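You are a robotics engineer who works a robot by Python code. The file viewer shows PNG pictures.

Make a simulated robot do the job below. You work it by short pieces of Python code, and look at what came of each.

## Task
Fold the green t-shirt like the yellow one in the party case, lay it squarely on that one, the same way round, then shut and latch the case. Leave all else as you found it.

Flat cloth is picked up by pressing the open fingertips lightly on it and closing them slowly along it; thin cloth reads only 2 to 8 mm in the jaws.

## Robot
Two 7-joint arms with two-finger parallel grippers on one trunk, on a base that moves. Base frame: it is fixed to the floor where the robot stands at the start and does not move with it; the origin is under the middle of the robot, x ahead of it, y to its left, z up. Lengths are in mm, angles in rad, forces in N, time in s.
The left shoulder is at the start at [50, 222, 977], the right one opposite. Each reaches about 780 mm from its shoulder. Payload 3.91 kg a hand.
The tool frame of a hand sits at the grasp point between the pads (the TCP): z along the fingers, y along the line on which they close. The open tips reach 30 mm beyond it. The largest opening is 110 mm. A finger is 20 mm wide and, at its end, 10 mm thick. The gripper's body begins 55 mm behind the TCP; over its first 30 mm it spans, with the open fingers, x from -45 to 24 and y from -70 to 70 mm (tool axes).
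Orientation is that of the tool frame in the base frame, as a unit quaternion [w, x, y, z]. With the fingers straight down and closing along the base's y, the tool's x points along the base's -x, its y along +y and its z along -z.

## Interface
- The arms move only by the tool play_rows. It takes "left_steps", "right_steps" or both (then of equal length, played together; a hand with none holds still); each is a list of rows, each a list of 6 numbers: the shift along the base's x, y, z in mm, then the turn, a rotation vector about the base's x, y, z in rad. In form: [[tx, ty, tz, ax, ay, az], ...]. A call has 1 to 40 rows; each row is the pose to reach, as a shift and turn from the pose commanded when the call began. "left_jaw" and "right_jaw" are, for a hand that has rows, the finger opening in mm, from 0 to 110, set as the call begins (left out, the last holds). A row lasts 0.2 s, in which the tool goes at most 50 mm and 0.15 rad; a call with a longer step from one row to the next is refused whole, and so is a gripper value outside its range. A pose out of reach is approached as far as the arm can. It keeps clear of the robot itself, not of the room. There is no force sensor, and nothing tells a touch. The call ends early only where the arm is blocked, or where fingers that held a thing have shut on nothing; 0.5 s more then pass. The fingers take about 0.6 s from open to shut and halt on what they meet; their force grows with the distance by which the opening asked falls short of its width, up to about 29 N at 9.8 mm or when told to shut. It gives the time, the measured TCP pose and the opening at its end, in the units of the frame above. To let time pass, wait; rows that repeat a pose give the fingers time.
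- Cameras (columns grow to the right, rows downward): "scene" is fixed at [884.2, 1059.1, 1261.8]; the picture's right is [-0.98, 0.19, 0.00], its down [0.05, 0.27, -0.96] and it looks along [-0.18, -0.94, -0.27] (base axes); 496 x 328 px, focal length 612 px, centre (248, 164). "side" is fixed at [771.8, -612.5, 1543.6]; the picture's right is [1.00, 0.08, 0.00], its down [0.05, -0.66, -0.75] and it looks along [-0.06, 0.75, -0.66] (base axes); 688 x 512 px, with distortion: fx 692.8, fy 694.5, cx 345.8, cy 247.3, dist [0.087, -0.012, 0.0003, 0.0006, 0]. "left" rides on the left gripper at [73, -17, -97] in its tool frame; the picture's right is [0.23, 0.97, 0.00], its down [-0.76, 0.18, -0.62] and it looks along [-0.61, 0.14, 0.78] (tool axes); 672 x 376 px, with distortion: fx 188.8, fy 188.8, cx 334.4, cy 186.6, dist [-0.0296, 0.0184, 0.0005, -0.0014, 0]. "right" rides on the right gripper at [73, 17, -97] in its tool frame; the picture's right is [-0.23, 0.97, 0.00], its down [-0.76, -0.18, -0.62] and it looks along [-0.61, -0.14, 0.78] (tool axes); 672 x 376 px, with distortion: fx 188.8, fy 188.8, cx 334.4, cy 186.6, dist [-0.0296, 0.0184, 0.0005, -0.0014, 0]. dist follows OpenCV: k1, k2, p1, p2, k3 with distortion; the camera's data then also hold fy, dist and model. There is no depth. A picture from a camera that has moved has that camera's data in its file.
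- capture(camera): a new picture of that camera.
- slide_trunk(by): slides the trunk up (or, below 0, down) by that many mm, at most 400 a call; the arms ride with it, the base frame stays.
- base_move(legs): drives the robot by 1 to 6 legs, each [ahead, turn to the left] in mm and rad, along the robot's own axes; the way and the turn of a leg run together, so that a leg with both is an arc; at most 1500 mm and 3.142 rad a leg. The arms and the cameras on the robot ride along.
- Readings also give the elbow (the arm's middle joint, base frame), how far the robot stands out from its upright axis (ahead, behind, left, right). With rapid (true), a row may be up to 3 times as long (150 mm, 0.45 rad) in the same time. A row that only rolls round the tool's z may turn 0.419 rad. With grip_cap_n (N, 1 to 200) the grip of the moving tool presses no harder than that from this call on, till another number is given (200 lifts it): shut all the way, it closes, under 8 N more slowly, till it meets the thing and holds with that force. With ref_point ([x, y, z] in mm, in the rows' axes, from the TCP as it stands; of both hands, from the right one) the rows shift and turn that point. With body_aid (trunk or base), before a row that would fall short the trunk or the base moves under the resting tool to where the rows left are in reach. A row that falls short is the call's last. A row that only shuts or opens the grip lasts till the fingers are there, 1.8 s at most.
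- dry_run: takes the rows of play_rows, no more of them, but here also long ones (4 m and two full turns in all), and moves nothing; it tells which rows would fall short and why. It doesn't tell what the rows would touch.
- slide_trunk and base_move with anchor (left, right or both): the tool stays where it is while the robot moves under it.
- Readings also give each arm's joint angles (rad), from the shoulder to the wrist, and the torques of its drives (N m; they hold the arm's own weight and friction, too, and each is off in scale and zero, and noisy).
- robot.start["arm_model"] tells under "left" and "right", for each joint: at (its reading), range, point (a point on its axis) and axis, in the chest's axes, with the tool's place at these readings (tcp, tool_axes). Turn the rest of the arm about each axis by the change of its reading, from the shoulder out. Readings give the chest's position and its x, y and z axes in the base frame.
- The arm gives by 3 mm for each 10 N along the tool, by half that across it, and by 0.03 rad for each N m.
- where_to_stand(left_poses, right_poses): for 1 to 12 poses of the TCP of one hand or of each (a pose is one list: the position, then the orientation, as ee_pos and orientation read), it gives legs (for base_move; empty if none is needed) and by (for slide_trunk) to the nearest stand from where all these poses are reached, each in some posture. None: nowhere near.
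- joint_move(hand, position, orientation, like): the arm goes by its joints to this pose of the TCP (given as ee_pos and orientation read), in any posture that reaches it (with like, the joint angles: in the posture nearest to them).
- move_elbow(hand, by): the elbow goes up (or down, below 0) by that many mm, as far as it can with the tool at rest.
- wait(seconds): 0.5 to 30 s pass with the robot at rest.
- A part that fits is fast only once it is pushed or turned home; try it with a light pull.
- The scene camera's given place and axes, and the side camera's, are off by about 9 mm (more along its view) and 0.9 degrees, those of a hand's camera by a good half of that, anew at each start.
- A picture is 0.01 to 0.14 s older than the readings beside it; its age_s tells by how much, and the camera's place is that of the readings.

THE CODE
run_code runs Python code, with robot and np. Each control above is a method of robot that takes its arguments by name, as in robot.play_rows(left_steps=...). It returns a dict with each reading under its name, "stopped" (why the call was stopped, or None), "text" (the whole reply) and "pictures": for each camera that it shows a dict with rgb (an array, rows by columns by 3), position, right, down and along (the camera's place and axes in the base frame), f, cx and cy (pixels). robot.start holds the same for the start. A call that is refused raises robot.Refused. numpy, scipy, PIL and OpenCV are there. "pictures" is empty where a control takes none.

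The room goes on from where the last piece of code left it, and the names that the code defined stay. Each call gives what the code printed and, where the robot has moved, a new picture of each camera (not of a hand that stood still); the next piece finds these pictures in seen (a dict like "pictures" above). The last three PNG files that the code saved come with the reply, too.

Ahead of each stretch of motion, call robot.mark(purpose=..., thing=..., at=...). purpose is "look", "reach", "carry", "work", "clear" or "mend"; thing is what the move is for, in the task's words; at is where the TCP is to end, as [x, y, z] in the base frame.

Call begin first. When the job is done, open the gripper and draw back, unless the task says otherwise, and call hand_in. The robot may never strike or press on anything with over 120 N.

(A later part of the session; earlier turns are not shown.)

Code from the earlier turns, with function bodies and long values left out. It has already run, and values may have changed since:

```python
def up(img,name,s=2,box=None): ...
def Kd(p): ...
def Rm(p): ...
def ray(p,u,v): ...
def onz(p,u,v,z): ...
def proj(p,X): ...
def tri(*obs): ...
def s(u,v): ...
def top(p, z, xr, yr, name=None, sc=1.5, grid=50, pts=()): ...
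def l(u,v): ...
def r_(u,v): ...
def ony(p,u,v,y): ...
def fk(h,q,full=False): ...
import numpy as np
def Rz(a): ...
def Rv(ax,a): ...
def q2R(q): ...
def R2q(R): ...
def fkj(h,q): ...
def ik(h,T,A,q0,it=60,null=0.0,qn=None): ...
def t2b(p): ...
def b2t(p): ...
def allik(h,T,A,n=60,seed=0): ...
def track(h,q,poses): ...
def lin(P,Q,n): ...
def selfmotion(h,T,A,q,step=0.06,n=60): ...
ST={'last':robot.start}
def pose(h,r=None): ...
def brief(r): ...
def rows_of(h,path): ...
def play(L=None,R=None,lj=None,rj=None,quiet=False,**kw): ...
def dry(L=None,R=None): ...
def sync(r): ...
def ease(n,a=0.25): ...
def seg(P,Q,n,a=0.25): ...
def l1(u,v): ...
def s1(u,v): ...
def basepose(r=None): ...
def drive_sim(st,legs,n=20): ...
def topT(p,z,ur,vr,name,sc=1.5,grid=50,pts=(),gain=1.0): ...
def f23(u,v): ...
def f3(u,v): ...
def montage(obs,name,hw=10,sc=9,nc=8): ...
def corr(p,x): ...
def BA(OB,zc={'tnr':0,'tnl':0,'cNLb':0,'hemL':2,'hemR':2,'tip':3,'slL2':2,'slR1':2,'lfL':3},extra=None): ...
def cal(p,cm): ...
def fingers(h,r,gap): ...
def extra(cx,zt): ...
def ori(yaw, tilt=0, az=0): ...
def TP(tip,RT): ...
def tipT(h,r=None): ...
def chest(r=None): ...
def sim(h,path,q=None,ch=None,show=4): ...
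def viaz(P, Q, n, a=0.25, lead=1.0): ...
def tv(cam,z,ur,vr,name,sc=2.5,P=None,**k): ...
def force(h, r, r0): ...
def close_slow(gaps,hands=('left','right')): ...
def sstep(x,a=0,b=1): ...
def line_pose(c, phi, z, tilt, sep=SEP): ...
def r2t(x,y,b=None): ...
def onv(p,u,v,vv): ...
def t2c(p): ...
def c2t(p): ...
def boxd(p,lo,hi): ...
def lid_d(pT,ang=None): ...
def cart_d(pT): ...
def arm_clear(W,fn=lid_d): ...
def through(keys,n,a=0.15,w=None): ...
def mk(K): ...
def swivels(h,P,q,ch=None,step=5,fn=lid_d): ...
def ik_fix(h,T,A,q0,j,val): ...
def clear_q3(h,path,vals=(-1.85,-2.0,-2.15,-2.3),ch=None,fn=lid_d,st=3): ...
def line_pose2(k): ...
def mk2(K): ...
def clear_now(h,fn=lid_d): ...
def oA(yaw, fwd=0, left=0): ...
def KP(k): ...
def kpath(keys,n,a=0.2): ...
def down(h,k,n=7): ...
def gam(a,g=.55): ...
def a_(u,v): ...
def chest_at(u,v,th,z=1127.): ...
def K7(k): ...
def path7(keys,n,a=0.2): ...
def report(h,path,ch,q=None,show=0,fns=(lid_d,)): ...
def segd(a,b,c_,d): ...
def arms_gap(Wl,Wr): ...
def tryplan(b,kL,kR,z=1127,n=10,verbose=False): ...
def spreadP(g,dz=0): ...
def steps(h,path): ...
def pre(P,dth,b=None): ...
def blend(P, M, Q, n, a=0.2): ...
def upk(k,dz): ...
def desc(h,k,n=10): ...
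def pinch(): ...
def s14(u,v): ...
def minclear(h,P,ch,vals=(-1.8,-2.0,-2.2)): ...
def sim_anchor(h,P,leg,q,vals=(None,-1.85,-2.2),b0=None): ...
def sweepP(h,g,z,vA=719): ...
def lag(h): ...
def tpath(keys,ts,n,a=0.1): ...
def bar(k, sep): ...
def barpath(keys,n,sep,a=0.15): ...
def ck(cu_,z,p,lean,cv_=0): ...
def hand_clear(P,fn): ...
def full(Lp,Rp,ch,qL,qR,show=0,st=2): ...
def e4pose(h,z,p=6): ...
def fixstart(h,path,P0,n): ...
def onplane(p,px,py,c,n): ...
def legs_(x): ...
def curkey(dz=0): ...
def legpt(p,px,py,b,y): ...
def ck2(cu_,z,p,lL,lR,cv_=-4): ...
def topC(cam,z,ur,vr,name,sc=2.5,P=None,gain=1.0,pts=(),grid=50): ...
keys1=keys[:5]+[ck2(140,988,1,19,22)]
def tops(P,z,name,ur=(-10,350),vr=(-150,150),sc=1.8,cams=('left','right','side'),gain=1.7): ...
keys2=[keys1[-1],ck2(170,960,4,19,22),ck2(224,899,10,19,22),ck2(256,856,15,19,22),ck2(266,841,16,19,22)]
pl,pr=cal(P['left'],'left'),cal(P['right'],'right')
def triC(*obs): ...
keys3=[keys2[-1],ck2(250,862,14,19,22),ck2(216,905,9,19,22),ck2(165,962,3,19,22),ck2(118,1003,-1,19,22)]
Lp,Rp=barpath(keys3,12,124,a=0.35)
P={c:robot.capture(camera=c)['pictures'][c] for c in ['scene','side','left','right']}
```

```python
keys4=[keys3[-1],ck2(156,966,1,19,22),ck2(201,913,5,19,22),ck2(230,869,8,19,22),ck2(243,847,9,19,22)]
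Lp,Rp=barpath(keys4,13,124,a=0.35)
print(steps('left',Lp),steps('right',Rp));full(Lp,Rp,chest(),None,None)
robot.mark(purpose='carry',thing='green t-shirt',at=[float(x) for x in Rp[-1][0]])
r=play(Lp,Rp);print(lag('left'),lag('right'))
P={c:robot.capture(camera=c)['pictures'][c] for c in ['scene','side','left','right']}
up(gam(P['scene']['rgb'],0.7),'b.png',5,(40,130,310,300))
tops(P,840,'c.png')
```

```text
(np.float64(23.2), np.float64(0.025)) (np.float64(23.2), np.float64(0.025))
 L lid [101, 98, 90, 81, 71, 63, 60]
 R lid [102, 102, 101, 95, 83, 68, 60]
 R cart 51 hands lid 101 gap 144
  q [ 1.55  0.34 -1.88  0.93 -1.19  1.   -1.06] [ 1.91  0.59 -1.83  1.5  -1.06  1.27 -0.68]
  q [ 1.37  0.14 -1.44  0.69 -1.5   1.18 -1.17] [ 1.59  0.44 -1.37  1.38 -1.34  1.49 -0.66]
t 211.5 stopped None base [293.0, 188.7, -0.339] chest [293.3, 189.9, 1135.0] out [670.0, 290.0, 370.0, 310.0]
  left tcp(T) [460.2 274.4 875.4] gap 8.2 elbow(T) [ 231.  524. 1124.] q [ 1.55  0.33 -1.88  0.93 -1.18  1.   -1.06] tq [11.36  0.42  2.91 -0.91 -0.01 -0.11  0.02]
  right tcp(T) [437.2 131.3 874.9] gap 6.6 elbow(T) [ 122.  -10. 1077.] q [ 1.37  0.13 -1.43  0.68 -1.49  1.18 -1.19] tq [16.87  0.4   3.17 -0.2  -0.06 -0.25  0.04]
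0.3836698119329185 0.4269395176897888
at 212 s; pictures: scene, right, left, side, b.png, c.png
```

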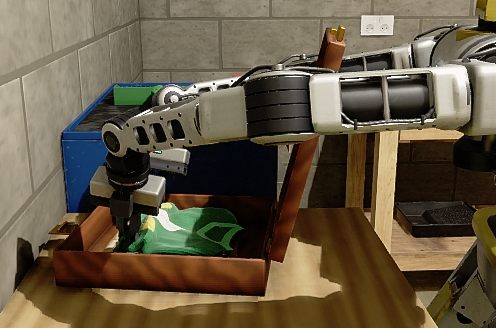

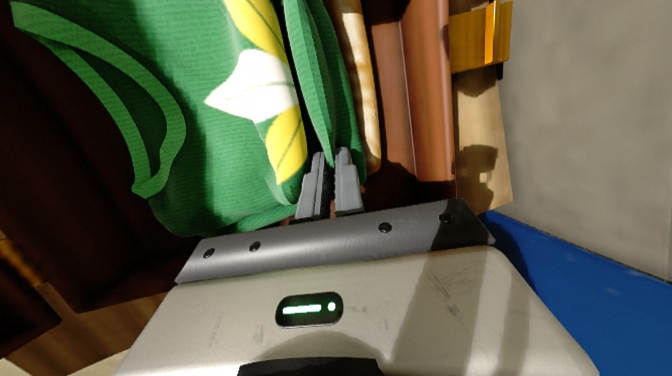

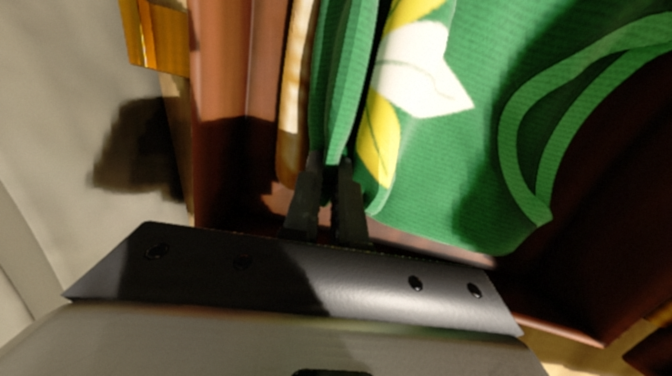

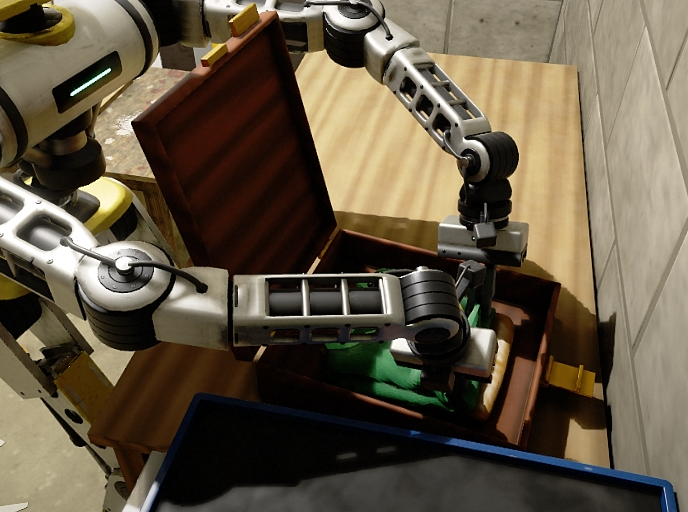

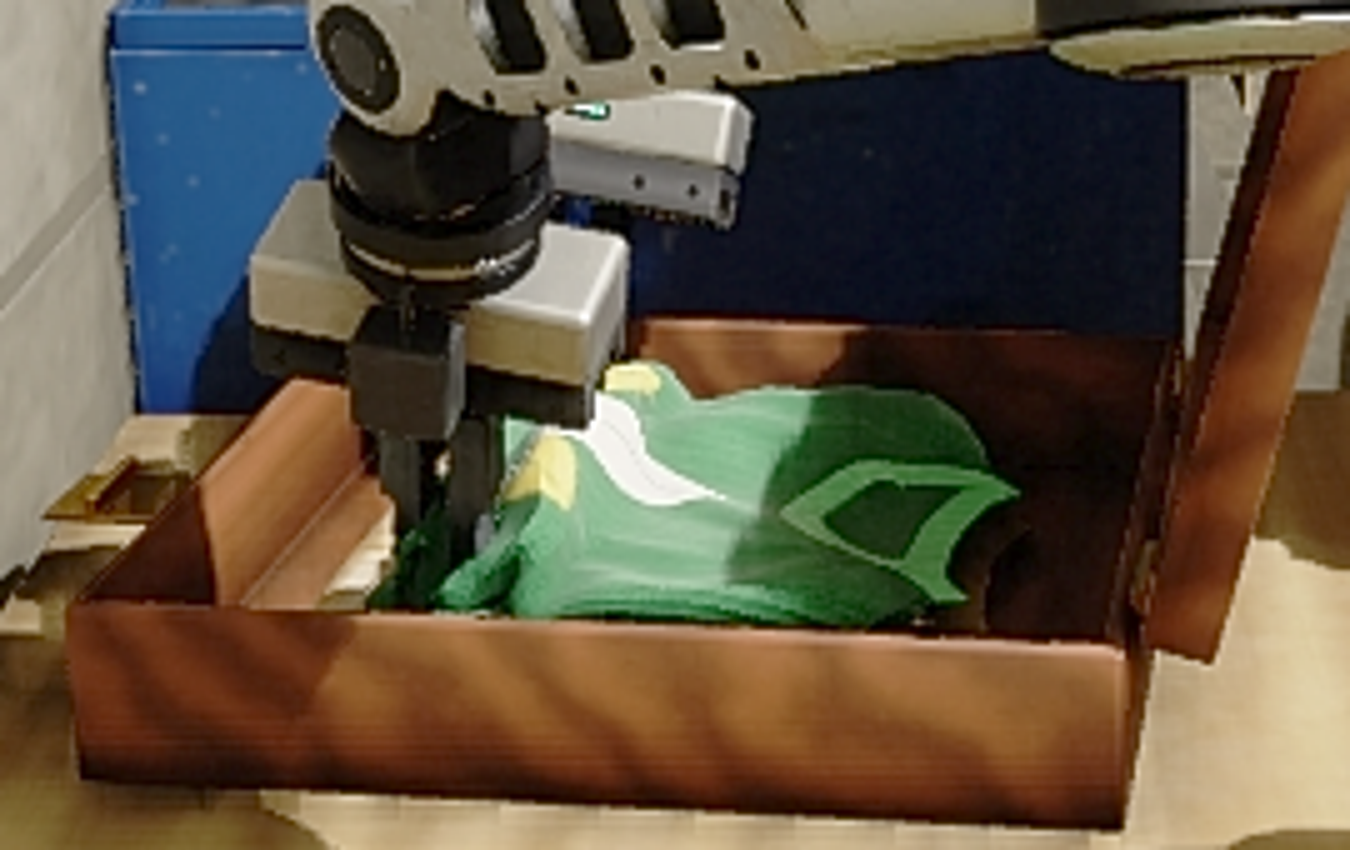

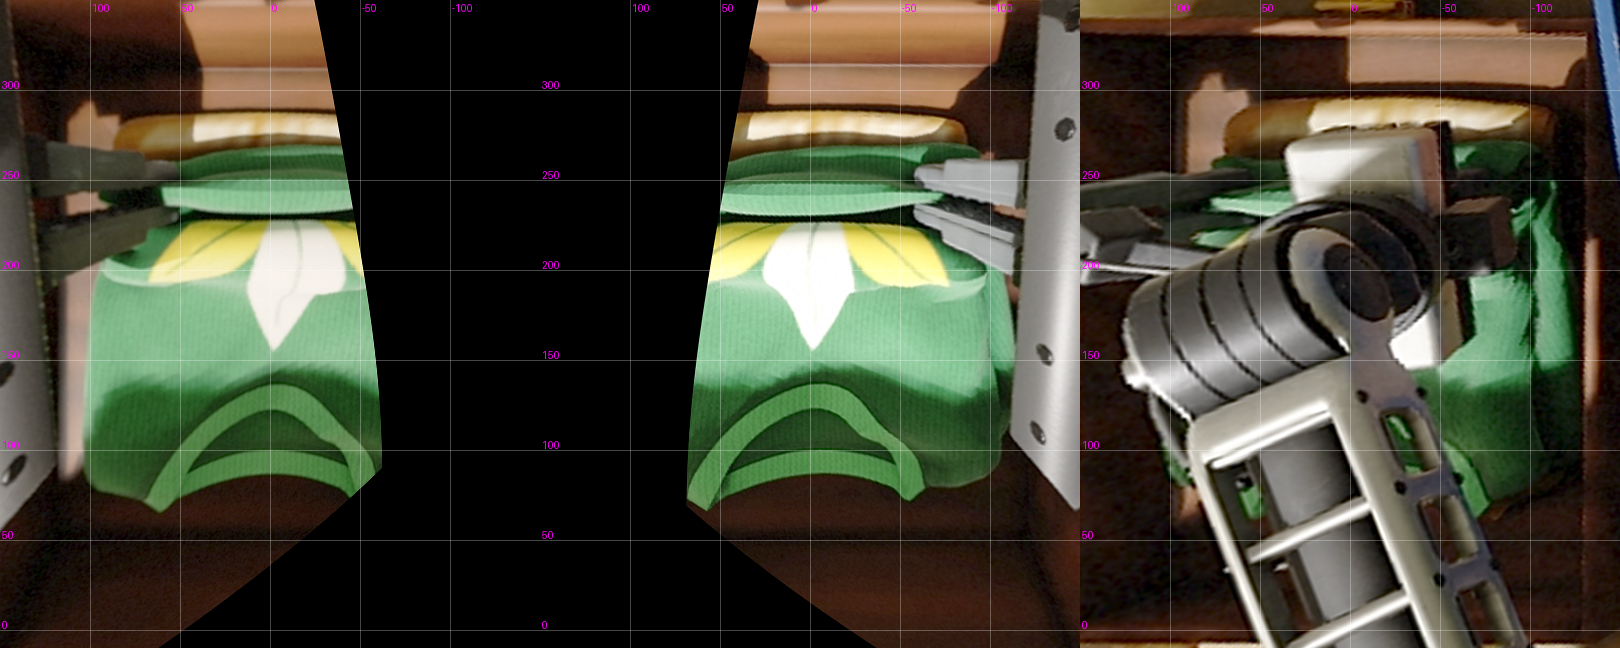

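```python
k5=keys4[-1]
robot.mark(purpose='clear',thing='green t-shirt',at=[float(x) for x in bar(ck2(255,892,12,19,22),124)[1][0]])
ks=[ck2(249,847,10,19,22),ck2(256,847,11,19,22),ck2(260,850,12,19,22),ck2(260,862,12,19,22),ck2(258,878,12,19,22),ck2(256,889,12,19,22),ck2(255,892,12,19,22)]
o=[bar(k,124) for k in ks];Lp=[a for a,b in o];Rp=[b for a,b in o]
full(Lp,Rp,chest(),None,None)
r=play(Lp,Rp,lj=36,rj=36)
P={c:robot.capture(camera=c)['pictures'][c] for c in ['scene','side','left','right']}
up(gam(P['scene']['rgb'],0.7),'b.png',5,(40,130,310,300))
tops(P,840,'c.png')
```

```text
L lid [58, 55, 58, 61]
 R lid [54, 47, 58, 65]
 R cart 52 hands lid 173 gap 144
  q [ 1.54  0.31 -1.88  0.87 -1.19  0.97 -1.1 ] [ 1.63  0.35 -1.87  0.96 -1.18  1.02 -1.04]
  q [ 1.37  0.09 -1.43  0.6  -1.5   1.14 -1.24] [ 1.44  0.15 -1.42  0.73 -1.5   1.2  -1.15]
t 213.5 stopped None base [293.0, 188.7, -0.339] chest [293.8, 189.7, 1135.0] out [680.0, 290.0, 380.0, 310.0]
  left tcp(T) [470.8 273.4 919. ] gap 36.0 elbow(T) [ 231.  529. 1145.] q [ 1.63  0.35 -1.86  0.96 -1.19  1.02 -1.04] tq [12.15 -0.53  4.04 -1.53  0.25 -0.26 -0.02]
  right tcp(T) [448.4 129.3 918.7] gap 35.6 elbow(T) [ 124.  -15. 1099.] q [ 1.44  0.15 -1.42  0.71 -1.5   1.2  -1.16] tq [18.47  0.19  3.59  0.76  0.24 -0.4   0.12]
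at 213 s; pictures: scene, right, left, side, b.png, c.png
```

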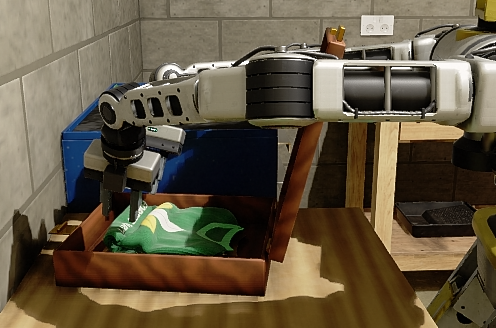

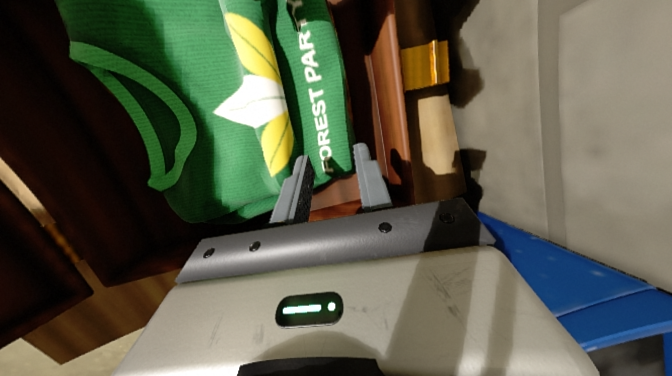

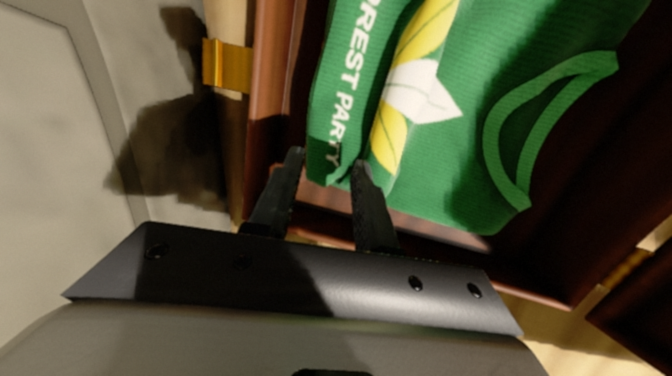

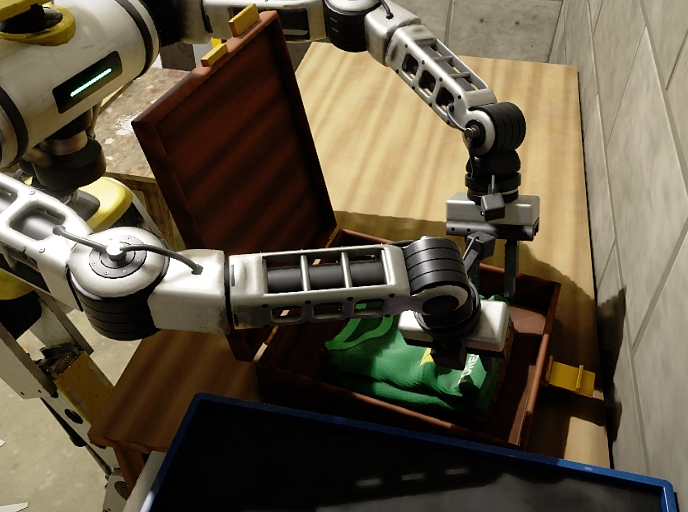

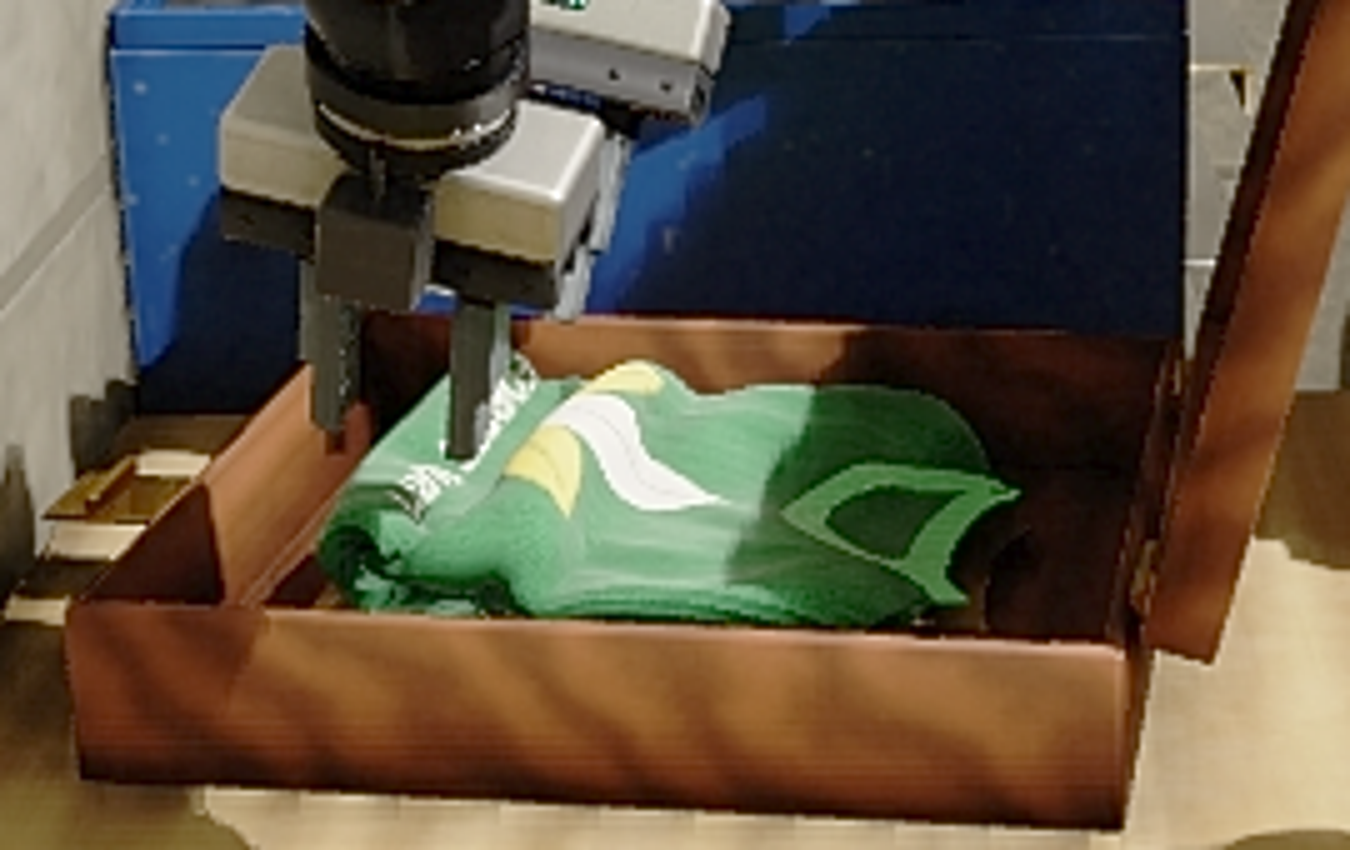

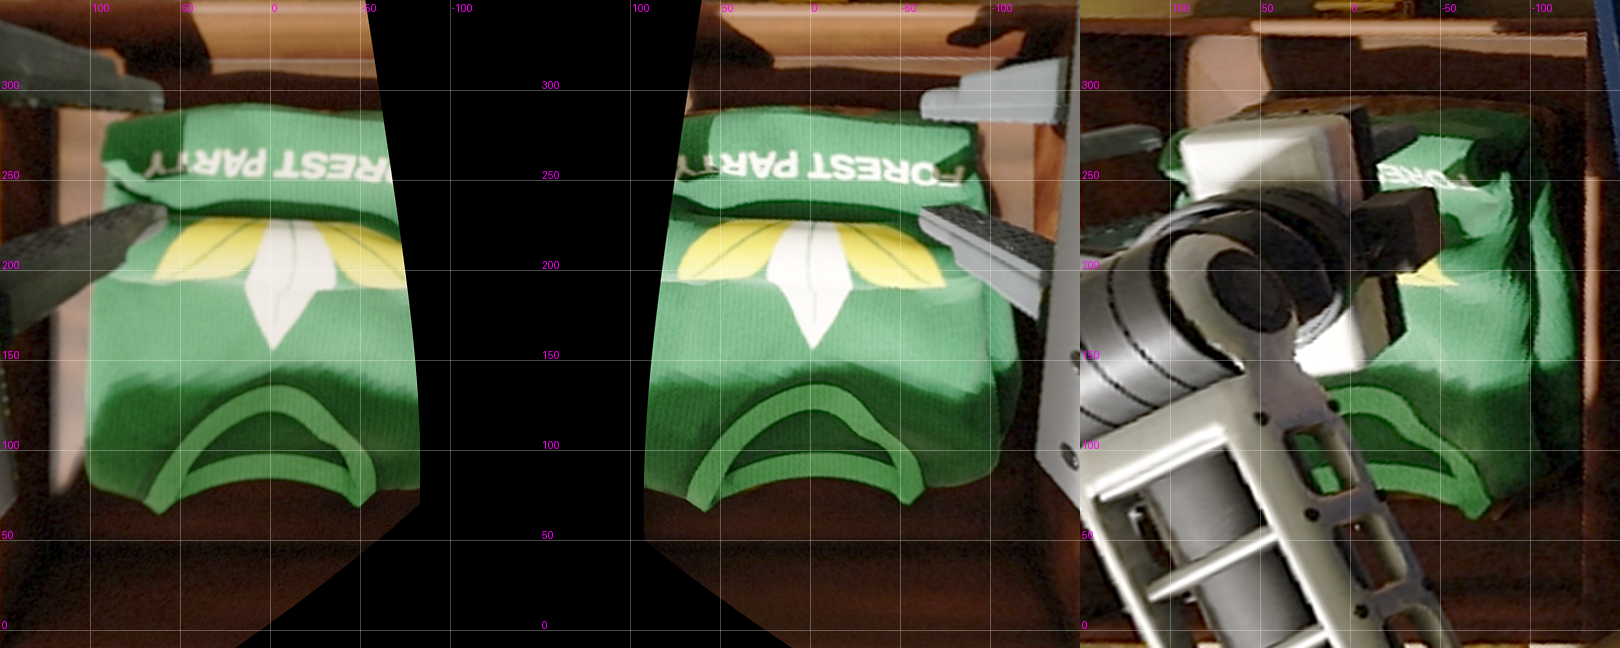

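```python
from scipy.ndimage import uniform_filter, gaussian_filter, map_coordinates
def c2b(X):
    X=np.atleast_2d(X).astype(float);o=t2b(c2t([0,0,0]));ex=t2b(c2t([1,0,0]))-o;ey=t2b(c2t([0,1,0]))-o
    return o+X[:,:1]*ex+X[:,1:2]*ey+X[:,2:3]*np.array([0,0,1.])
def sweep(P,cams,ur,vr,zs,st=1.0,win=11):
    U,V=np.meshgrid(np.arange(ur[1],ur[0],-st),np.arange(vr[1],vr[0],-st),indexing='ij');sc=[]
    ps=[cal(P[c],c) for c in cams];gs=[np.log(np.asarray(P[c]['rgb']).astype(float)+12) for c in cams]
    for z in zs:
        X=c2b(np.c_[U.ravel(),V.ravel(),np.full(U.size,z)]);I=[]
        for p,g in zip(ps,gs):
            uv=proj(p,X);im=np.stack([map_coordinates(g[...,k],[uv[:,1],uv[:,0]],order=1,cval=0).reshape(U.shape) for k in range(3)],-1)
            im=gaussian_filter(im,(0.7,0.7,0));I.append(im-uniform_filter(im,(win,win,1)))
        f=lambda a:uniform_filter(a.sum(-1),win)
        sc.append(f(I[0]*I[1])/np.sqrt(f(I[0]**2)*f(I[1]**2)+1e-7))
    sc=np.array(sc);return U,V,sc
zs=np.arange(815,890,1.5)
U,V,sc=sweep(P,('left','right'),(50,310),(-70,70),zs)
for v0 in (45,20,0,-20,-40):
    j=np.argmin(abs(V[0]-v0));s_=sc[:,:,max(j-5,0):j+6].mean(-1)
    print(v0,[(int(U[i,0]),int(zs[s_[:,i].argmax()])) for i in range(0,len(U),10) if s_[:,i].max()>0.7][::-1])
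pl,pr=cal(P['left'],'left'),cal(P['right'],'right')
print('leaf tip',triC((pl,463,114),(pr,214,111)),'neckL',triC((pl,530,205),(pr,69,42)),'neckR',triC((pl,618,68),(pr,162,191)))
up(np.vstack([gam(P['left']['rgb'],0.75)[:260,190:660],gam(P['right']['rgb'],0.75)[:260,20:490]]),'a.png',2.8)
```

```text
45 [(60, 851), (70, 839), (80, 840), (90, 840), (100, 843), (110, 846), (120, 846), (130, 846), (140, 860), (150, 846), (160, 863), (170, 881), (180, 815), (190, 846), (200, 861), (210, 869), (220, 864), (230, 854), (240, 848), (250, 852), (260, 860), (270, 860), (280, 858), (290, 848), (300, 828)]
20 [(60, 851), (70, 833), (80, 840), (90, 839), (100, 839), (110, 843), (120, 845), (130, 846), (140, 848), (150, 842), (160, 866), (170, 884), (180, 840), (190, 845), (210, 870), (220, 869), (230, 866), (240, 828), (250, 852), (260, 857), (270, 885), (280, 861), (290, 864), (300, 836)]
0 [(60, 854), (70, 830), (80, 843), (90, 855), (100, 851), (110, 848), (120, 861), (130, 842), (140, 848), (150, 854), (160, 840), (170, 840), (180, 842), (210, 872), (220, 867), (230, 863), (240, 837), (250, 848), (260, 852), (270, 884), (280, 840), (290, 858), (300, 836), (310, 848)]
-20 [(60, 819), (70, 861), (80, 827), (90, 821), (100, 833), (110, 834), (120, 834), (130, 836), (140, 840), (150, 830), (160, 849), (170, 843), (180, 846), (190, 848), (210, 870), (220, 867), (230, 861), (240, 839), (250, 852), (260, 855), (270, 861), (280, 869), (300, 824), (310, 839)]
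-40 [(60, 815), (70, 818), (80, 825), (90, 827), (100, 831), (110, 839), (120, 840), (130, 827), (140, 831), (150, 840), (160, 857), (170, 878), (180, 831), (190, 866), (200, 869), (210, 869), (220, 861), (230, 845), (240, 842), (250, 854), (260, 860), (270, 861), (300, 822), (310, 833)]
leaf tip (array([158.3,  -1.1, 843.9]), [1.1, 1.1]) neckL (array([ 87.3,  57.4, 860.9]), [1.7, 1.7]) neckR (array([ 42. , -65.6, 801.5]), [5.9, 5.9])
at 213 s; pictures: a.png
```

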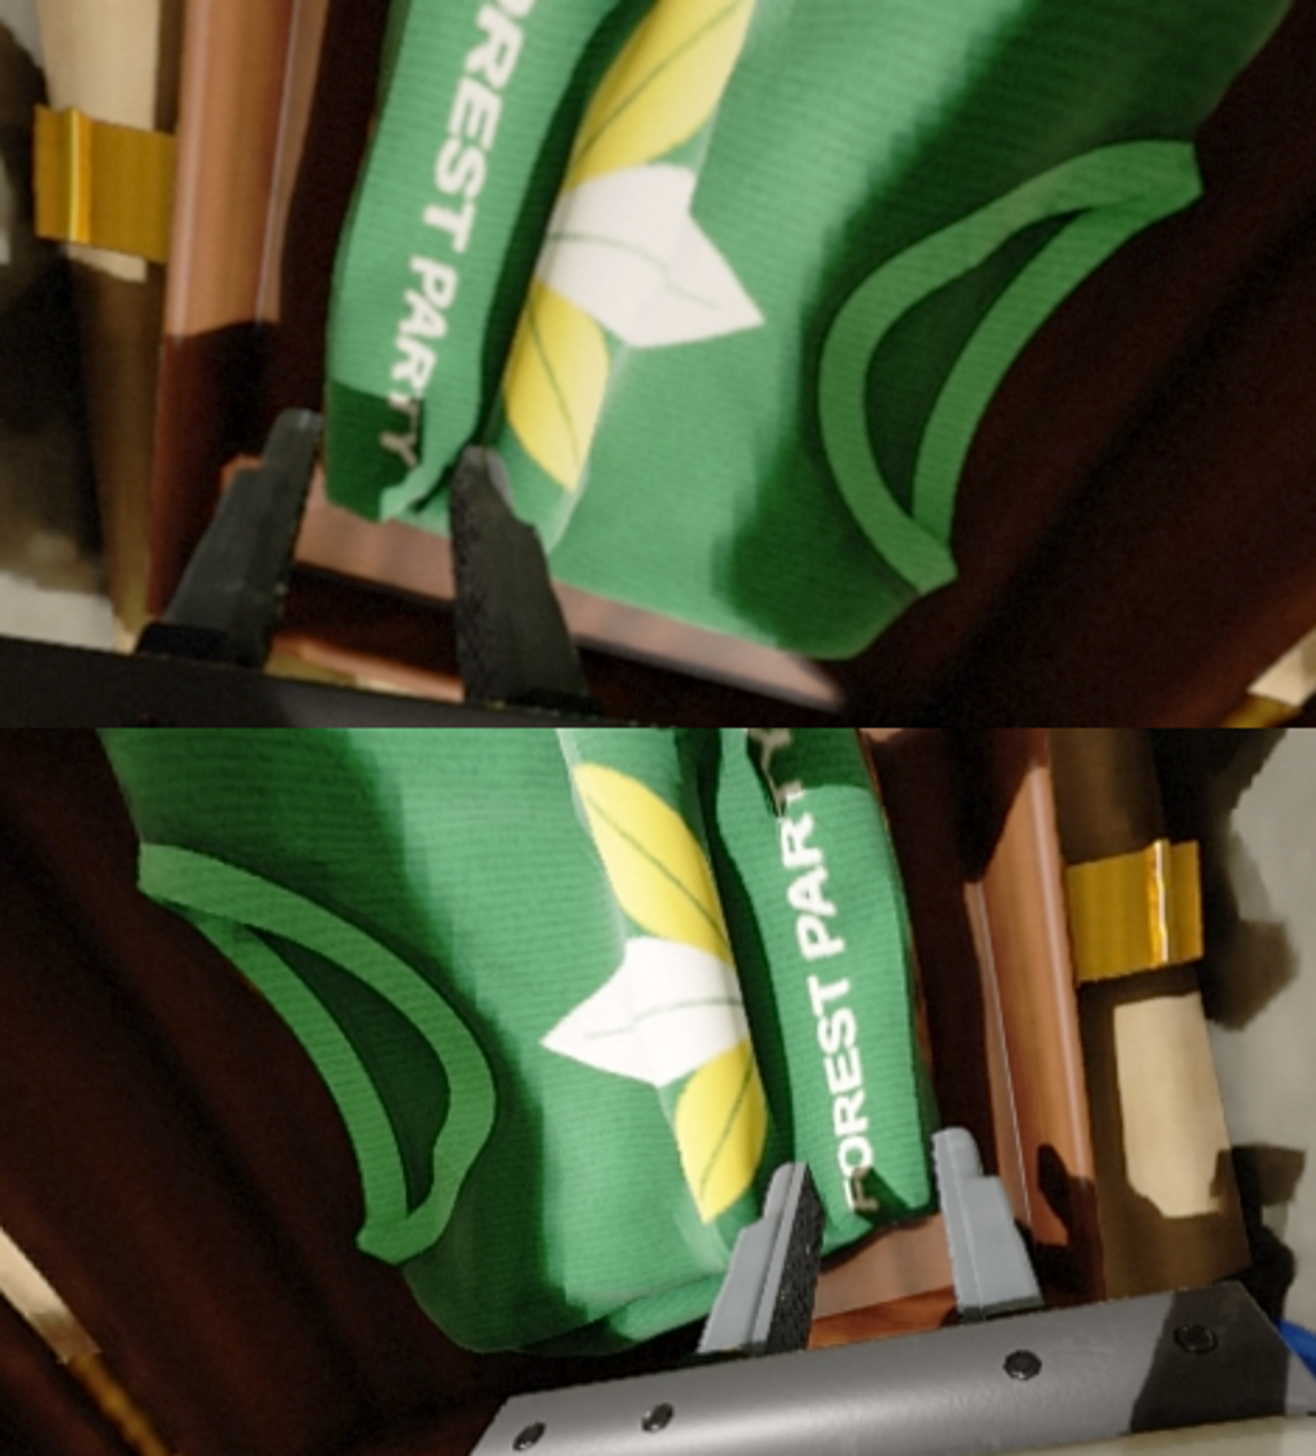

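```python
def barpath2(keys,n,seps,a=0.25):
    K=through([list(k)+[s_] for k,s_ in zip(keys,seps)],n,a,w=[1,1,1,3,3,3,3,1]);o=[bar(k[:7],k[7]) for k in K];return [x for x,y in o],[y for x,y in o]
keys=[ks[-1],ck2(262,880,15,20,22,-2),ck2(268,862,18,21,22,0),ck2(274,846,19,21,22,0),ck2(281,835,20,21,22,0),ck2(284,833,20,21,22,0)]
Lp,Rp=barpath2(keys,10,[124,122,120,120,120,120],a=0.3)
print(steps('left',Lp),steps('right',Rp));full(Lp,Rp,chest(),None,None)
print(np.array([t2c(b2t(T+30*A[:,2])) for T,A in Lp]).round()[:,[0,2]].tolist())
robot.mark(purpose='work',thing='green t-shirt',at=[float(x) for x in Rp[-1][0]])
r0=ST['last']
r=play(Lp,Rp,lj=0,rj=0);print(lag('left'),lag('right'),force('left',r,r0),force('right',r,r0))
P={c:robot.capture(camera=c)['pictures'][c] for c in ['scene','side','left','right']}
up(gam(P['scene']['rgb'],0.7),'b.png',5,(40,130,310,300))
tops(P,838,'c.png')
```

```text
(np.float64(10.3), np.float64(0.031)) (np.float64(10.3), np.float64(0.029))
 L lid [62, 65, 68, 65, 60]
 R lid [66, 67, 67, 57, 44]
 R cart 44 hands lid 181 gap 144
  q [ 1.49  0.33 -1.88  0.87 -1.26  0.8  -1.14] [ 1.63  0.38 -1.86  1.   -1.2   1.02 -1.04]
  q [ 1.33  0.07 -1.45  0.58 -1.57  0.98 -1.28] [ 1.44  0.16 -1.42  0.76 -1.51  1.19 -1.14]
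[[256.0, 891.0], [258.0, 887.0], [262.0, 881.0], [265.0, 873.0], [267.0, 864.0], [271.0, 854.0], [275.0, 845.0], [279.0, 837.0], [282.0, 834.0], [284.0, 833.0]]
t 215.9 stopped None base [293.0, 188.8, -0.339] chest [291.5, 190.4, 1135.1] out [700.0, 290.0, 370.0, 290.0]
  left tcp(T) [495.7 271.6 866.1] gap 0.0 elbow(T) [ 230.  523. 1107.] q [ 1.49  0.33 -1.85  0.87 -1.25  0.81 -1.15] tq [ 7.8  -0.5   1.04 -1.17 -0.22 -0.05 -0.01]
  right tcp(T) [473.2 131.6 865. ] gap 0.0 elbow(T) [ 125.    8. 1069.] q [ 1.34  0.07 -1.42  0.57 -1.55  0.98 -1.29] tq [12.11  0.23  0.64  0.18 -0.25  0.18  0.13]
6.781640869312582 5.8619652125526045 [-1.62  0.58  8.53] [-1.32 -0.76 11.23]
at 216 s; pictures: scene, right, left, side, b.png, c.png
```

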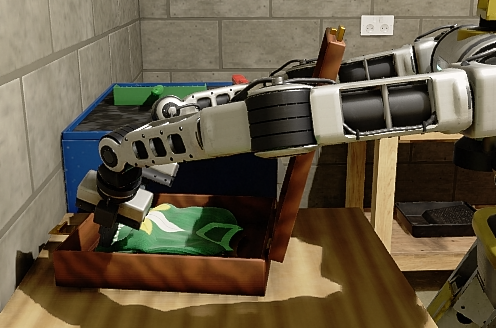

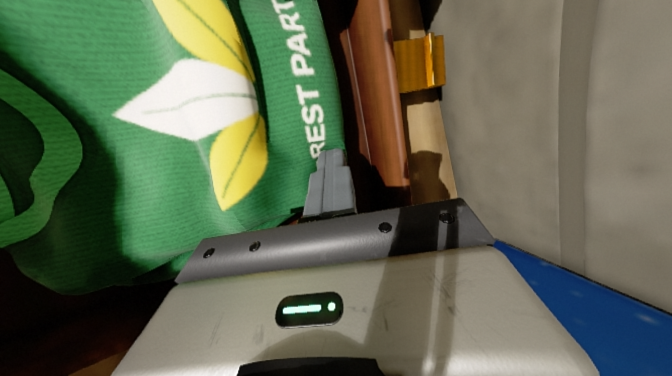

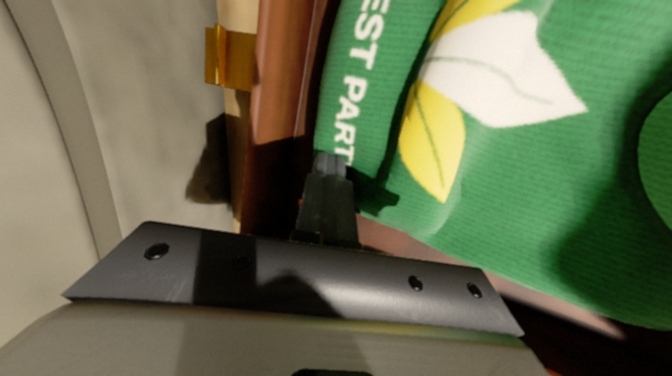

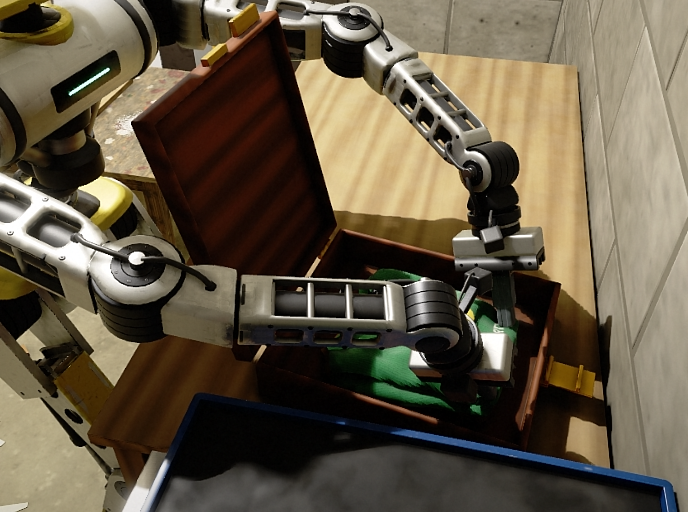

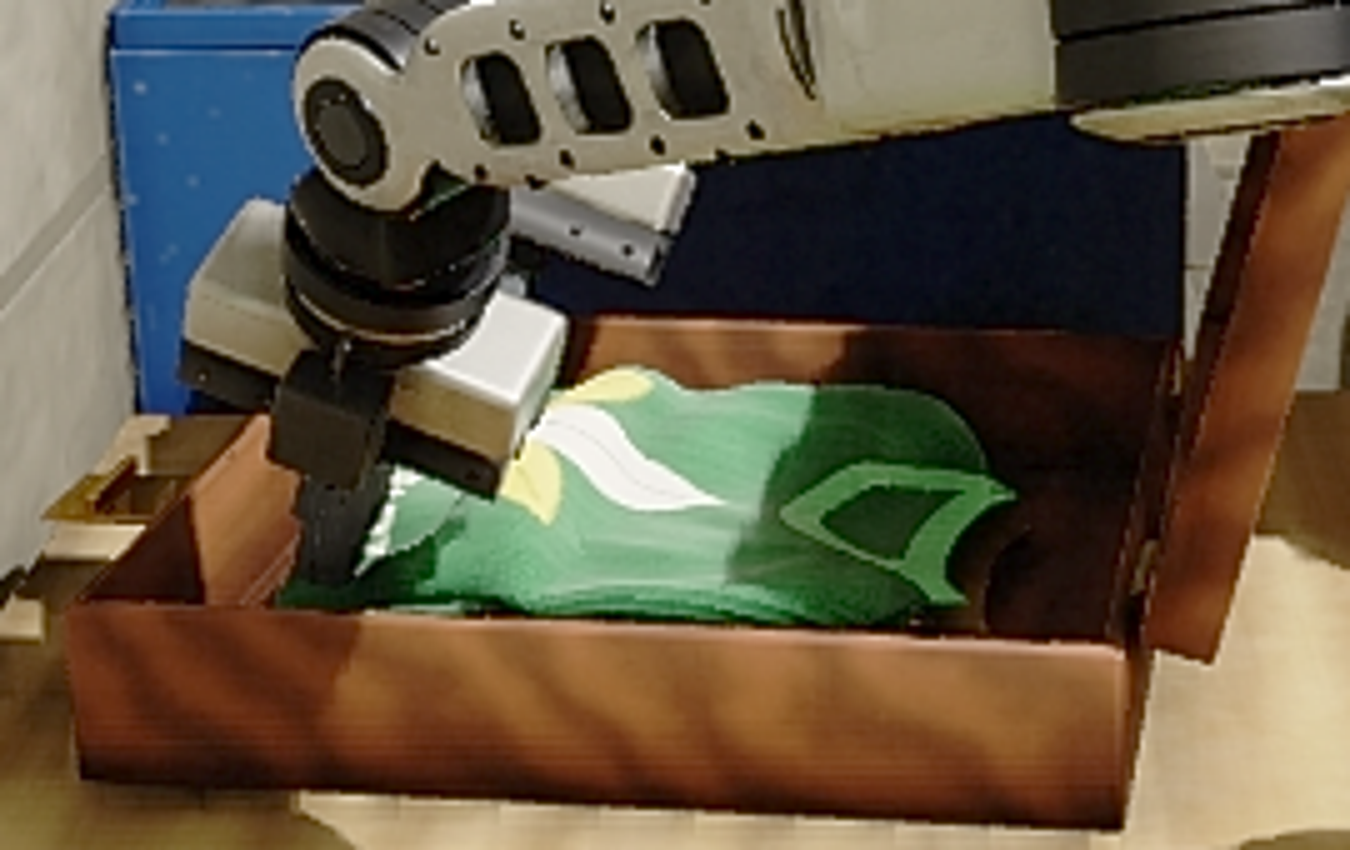

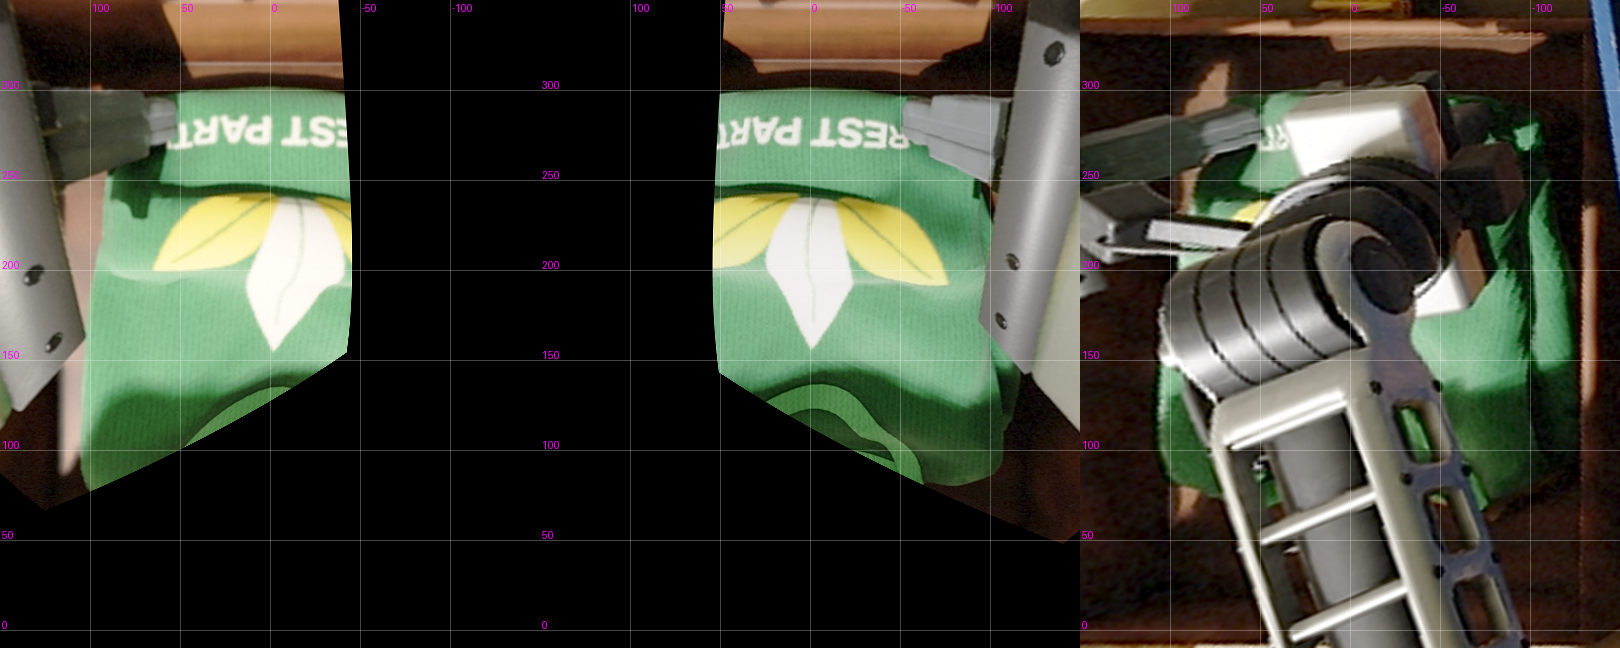

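```python
k6=keys[-1]
keys=[k6,ck2(280,858,19,21,22,0),ck2(255,884,16,21,22,0),ck2(190,890,8,21,22,0),ck2(128,876,1,21,22,1),ck2(113,855,0,21,22,1),ck2(111,839,0,21,22,1)]
Lp,Rp=barpath2(keys,14,[120,120,122,130,138,138,138],a=0.25)
print(steps('left',Lp),steps('right',Rp))
L2,R2=barpath2([keys[-1],ck2(92,836,0,21,22,1)],3,[138,138])
full(Lp+L2,Rp+R2,chest(),None,None)
robot.mark(purpose='reach',thing='green t-shirt',at=[float(x) for x in Rp[-1][0]])
r=play(Lp,Rp);print(lag('left'),lag('right'))
P={c:robot.capture(camera=c)['pictures'][c] for c in ['scene','side','left','right']}
up(gam(P['scene']['rgb'],0.7),'b.png',5,(40,130,310,300))
tops(P,838,'c.png')
```

```text
(np.float64(23.8), np.float64(0.048)) (np.float64(23.8), np.float64(0.048))
 L lid [58, 62, 77, 91, 100, 89, 82, 78, 70]
 R lid [37, 49, 80, 90, 90, 80, 72, 69, 62]
 R cart 40 hands lid 31 gap 145
  q [ 1.49  0.32 -1.98  0.85 -1.29  0.82 -1.15] [ 1.69  0.66 -1.85  1.64 -1.21  1.01 -0.68]
  q [ 1.31  0.06 -1.52  0.55 -1.56  0.99 -1.29] [ 1.42  0.51 -1.43  1.52 -1.49  1.26 -0.67]
t 219.2 stopped None base [293.0, 188.7, -0.339] chest [293.5, 189.9, 1136.4] out [550.0, 290.0, 460.0, 400.0]
  left tcp(T) [336.7 308.3 867. ] gap 0.0 elbow(T) [ 213.  610. 1147.] q [ 1.65  0.63 -1.99  1.57 -1.25  0.91 -0.73] tq [ 9.73 -0.16  4.07 -0.07  0.13 -0.14  0.01]
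  right tcp(T) [310.8 149.8 867.5] gap 0.0 elbow(T) [  75. -101. 1070.] q [ 1.32  0.47 -1.5   1.43 -1.54  1.2  -0.72] tq [13.49  0.57  4.56  0.9   0.18 -0.24  0.12]
-0.0074127949160356366 0.6844843629963862
at 219 s; pictures: scene, right, left, side, b.png, c.png
```

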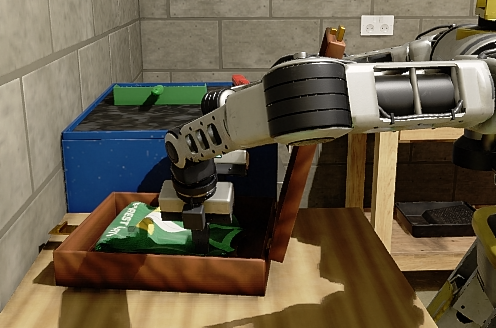

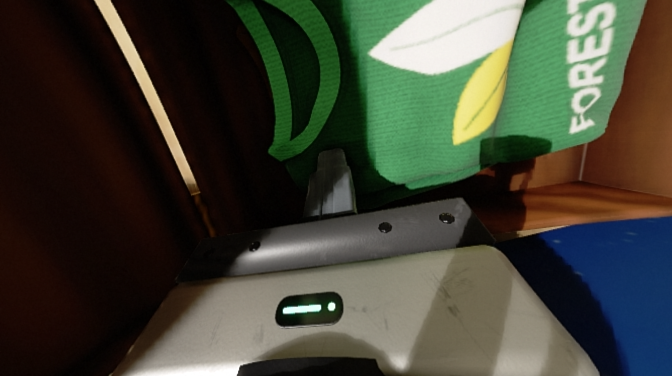

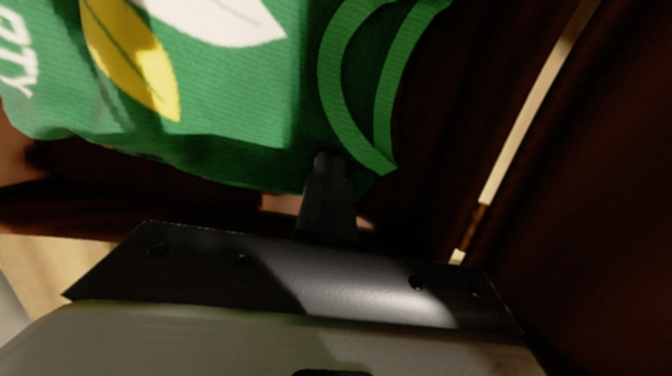

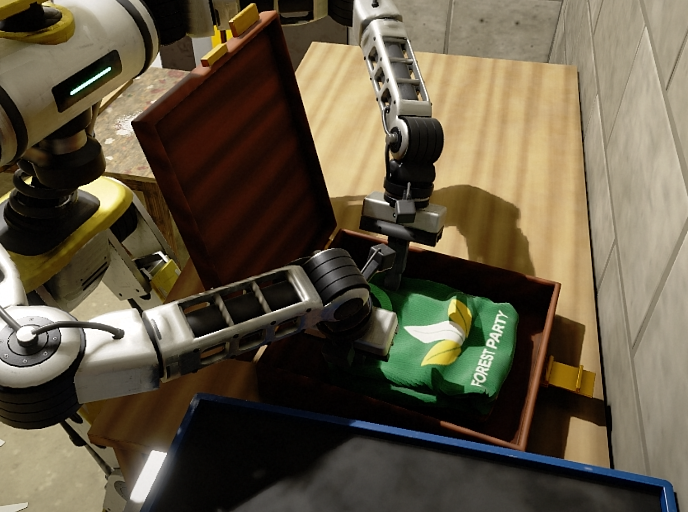

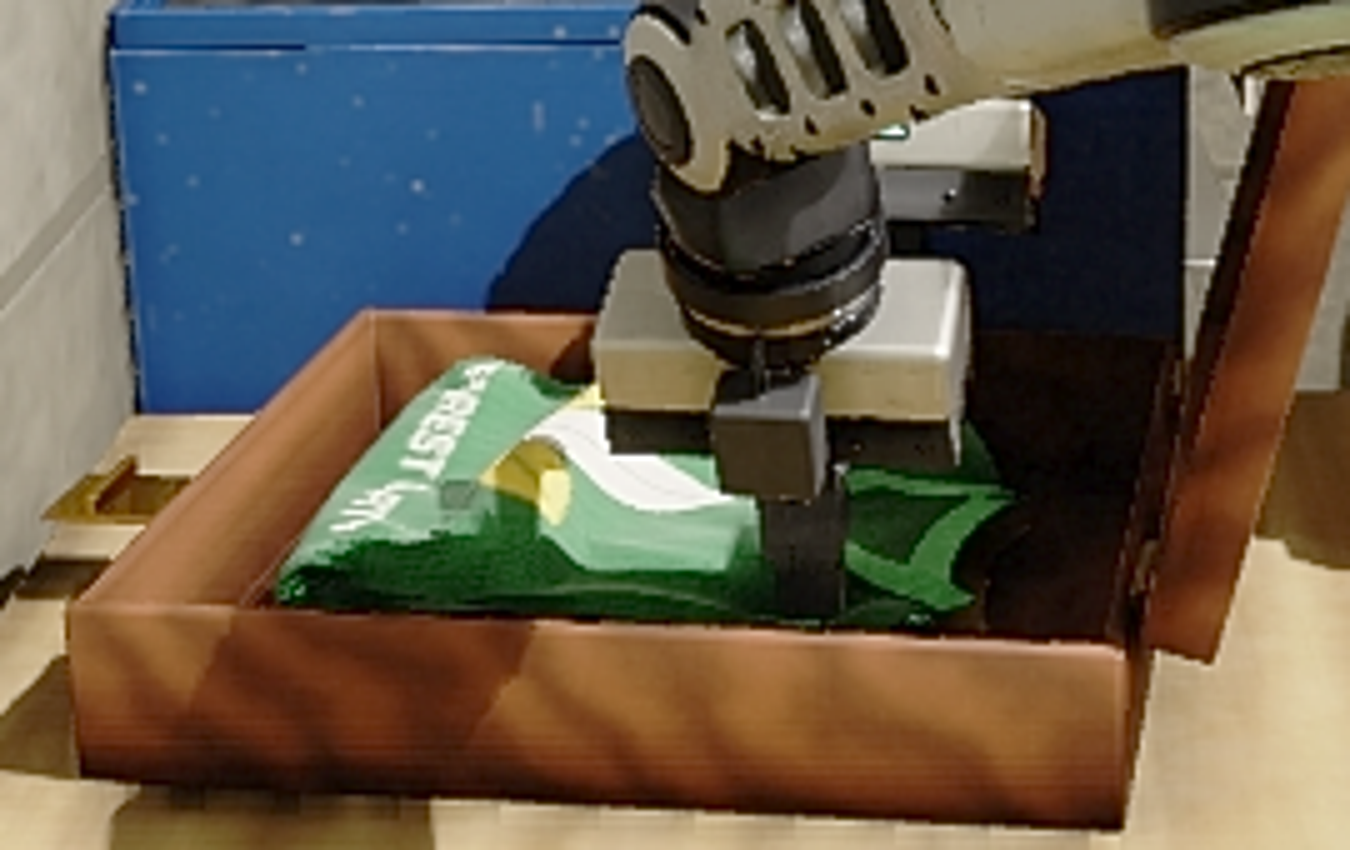

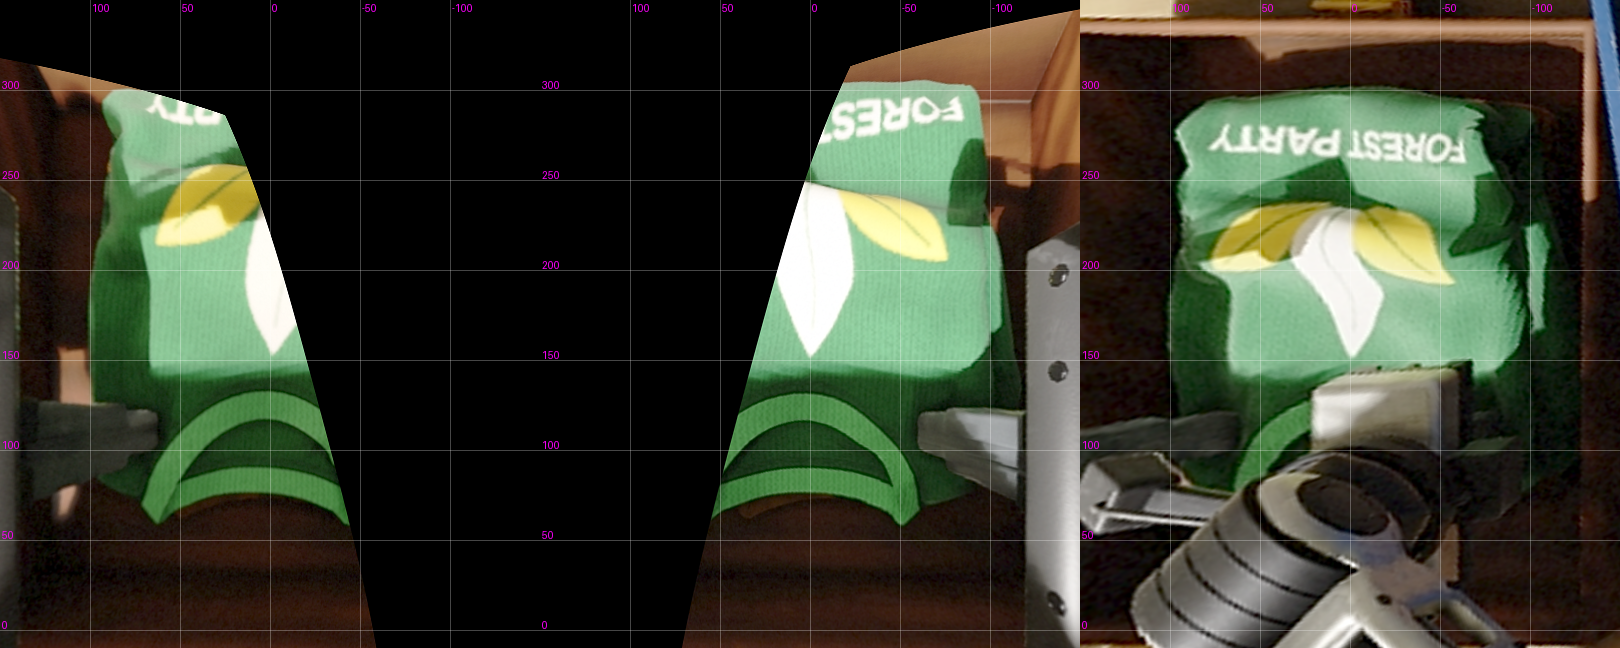

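```python
ks=[ck2(111,836,0,21,22,1),ck2(110,834.5,0,21,22,1),ck2(107,834,0,21,22,1),ck2(103,834,0,21,22,1),ck2(100,834,0,21,22,1),ck2(99,834,0,21,22,1)]
o=[bar(k,138) for k in ks];Lp=[a for a,b in o];Rp=[b for a,b in o]
robot.mark(purpose='work',thing='green t-shirt',at=[float(x) for x in Rp[-1][0]])
r0=ST['last']
r=play(Lp,Rp);print(lag('left'),lag('right'),force('left',r,r0),force('right',r,r0))
P={c:robot.capture(camera=c)['pictures'][c] for c in ['scene','side','left','right']}
up(gam(P['scene']['rgb'],0.7),'b.png',5,(40,130,310,300))
tops(P,838,'c.png')
```

```text
t 220.8 stopped None base [293.1, 188.8, -0.339] chest [293.3, 189.8, 1134.7] out [540.0, 290.0, 460.0, 410.0]
  left tcp(T) [327.3 309.6 865. ] gap 0.0 elbow(T) [ 210.  616. 1147.] q [ 1.66  0.65 -2.    1.62 -1.28  0.88 -0.69] tq [ 6.82 -0.88  1.59  1.66  0.48  0.37  0.06]
  right tcp(T) [300.4 151.2 864. ] gap 0.0 elbow(T) [  71. -107. 1071.] q [ 1.33  0.5  -1.54  1.49 -1.53  1.16 -0.69] tq [11.91 -0.46  3.1   0.77  0.31  0.14  0.2 ]
2.9925872050839644 2.184484362996386 [ 4.26 -0.5   4.65] [-0.24 -1.84  4.12]
at 223 s; pictures: scene, right, left, side, b.png, c.png
```

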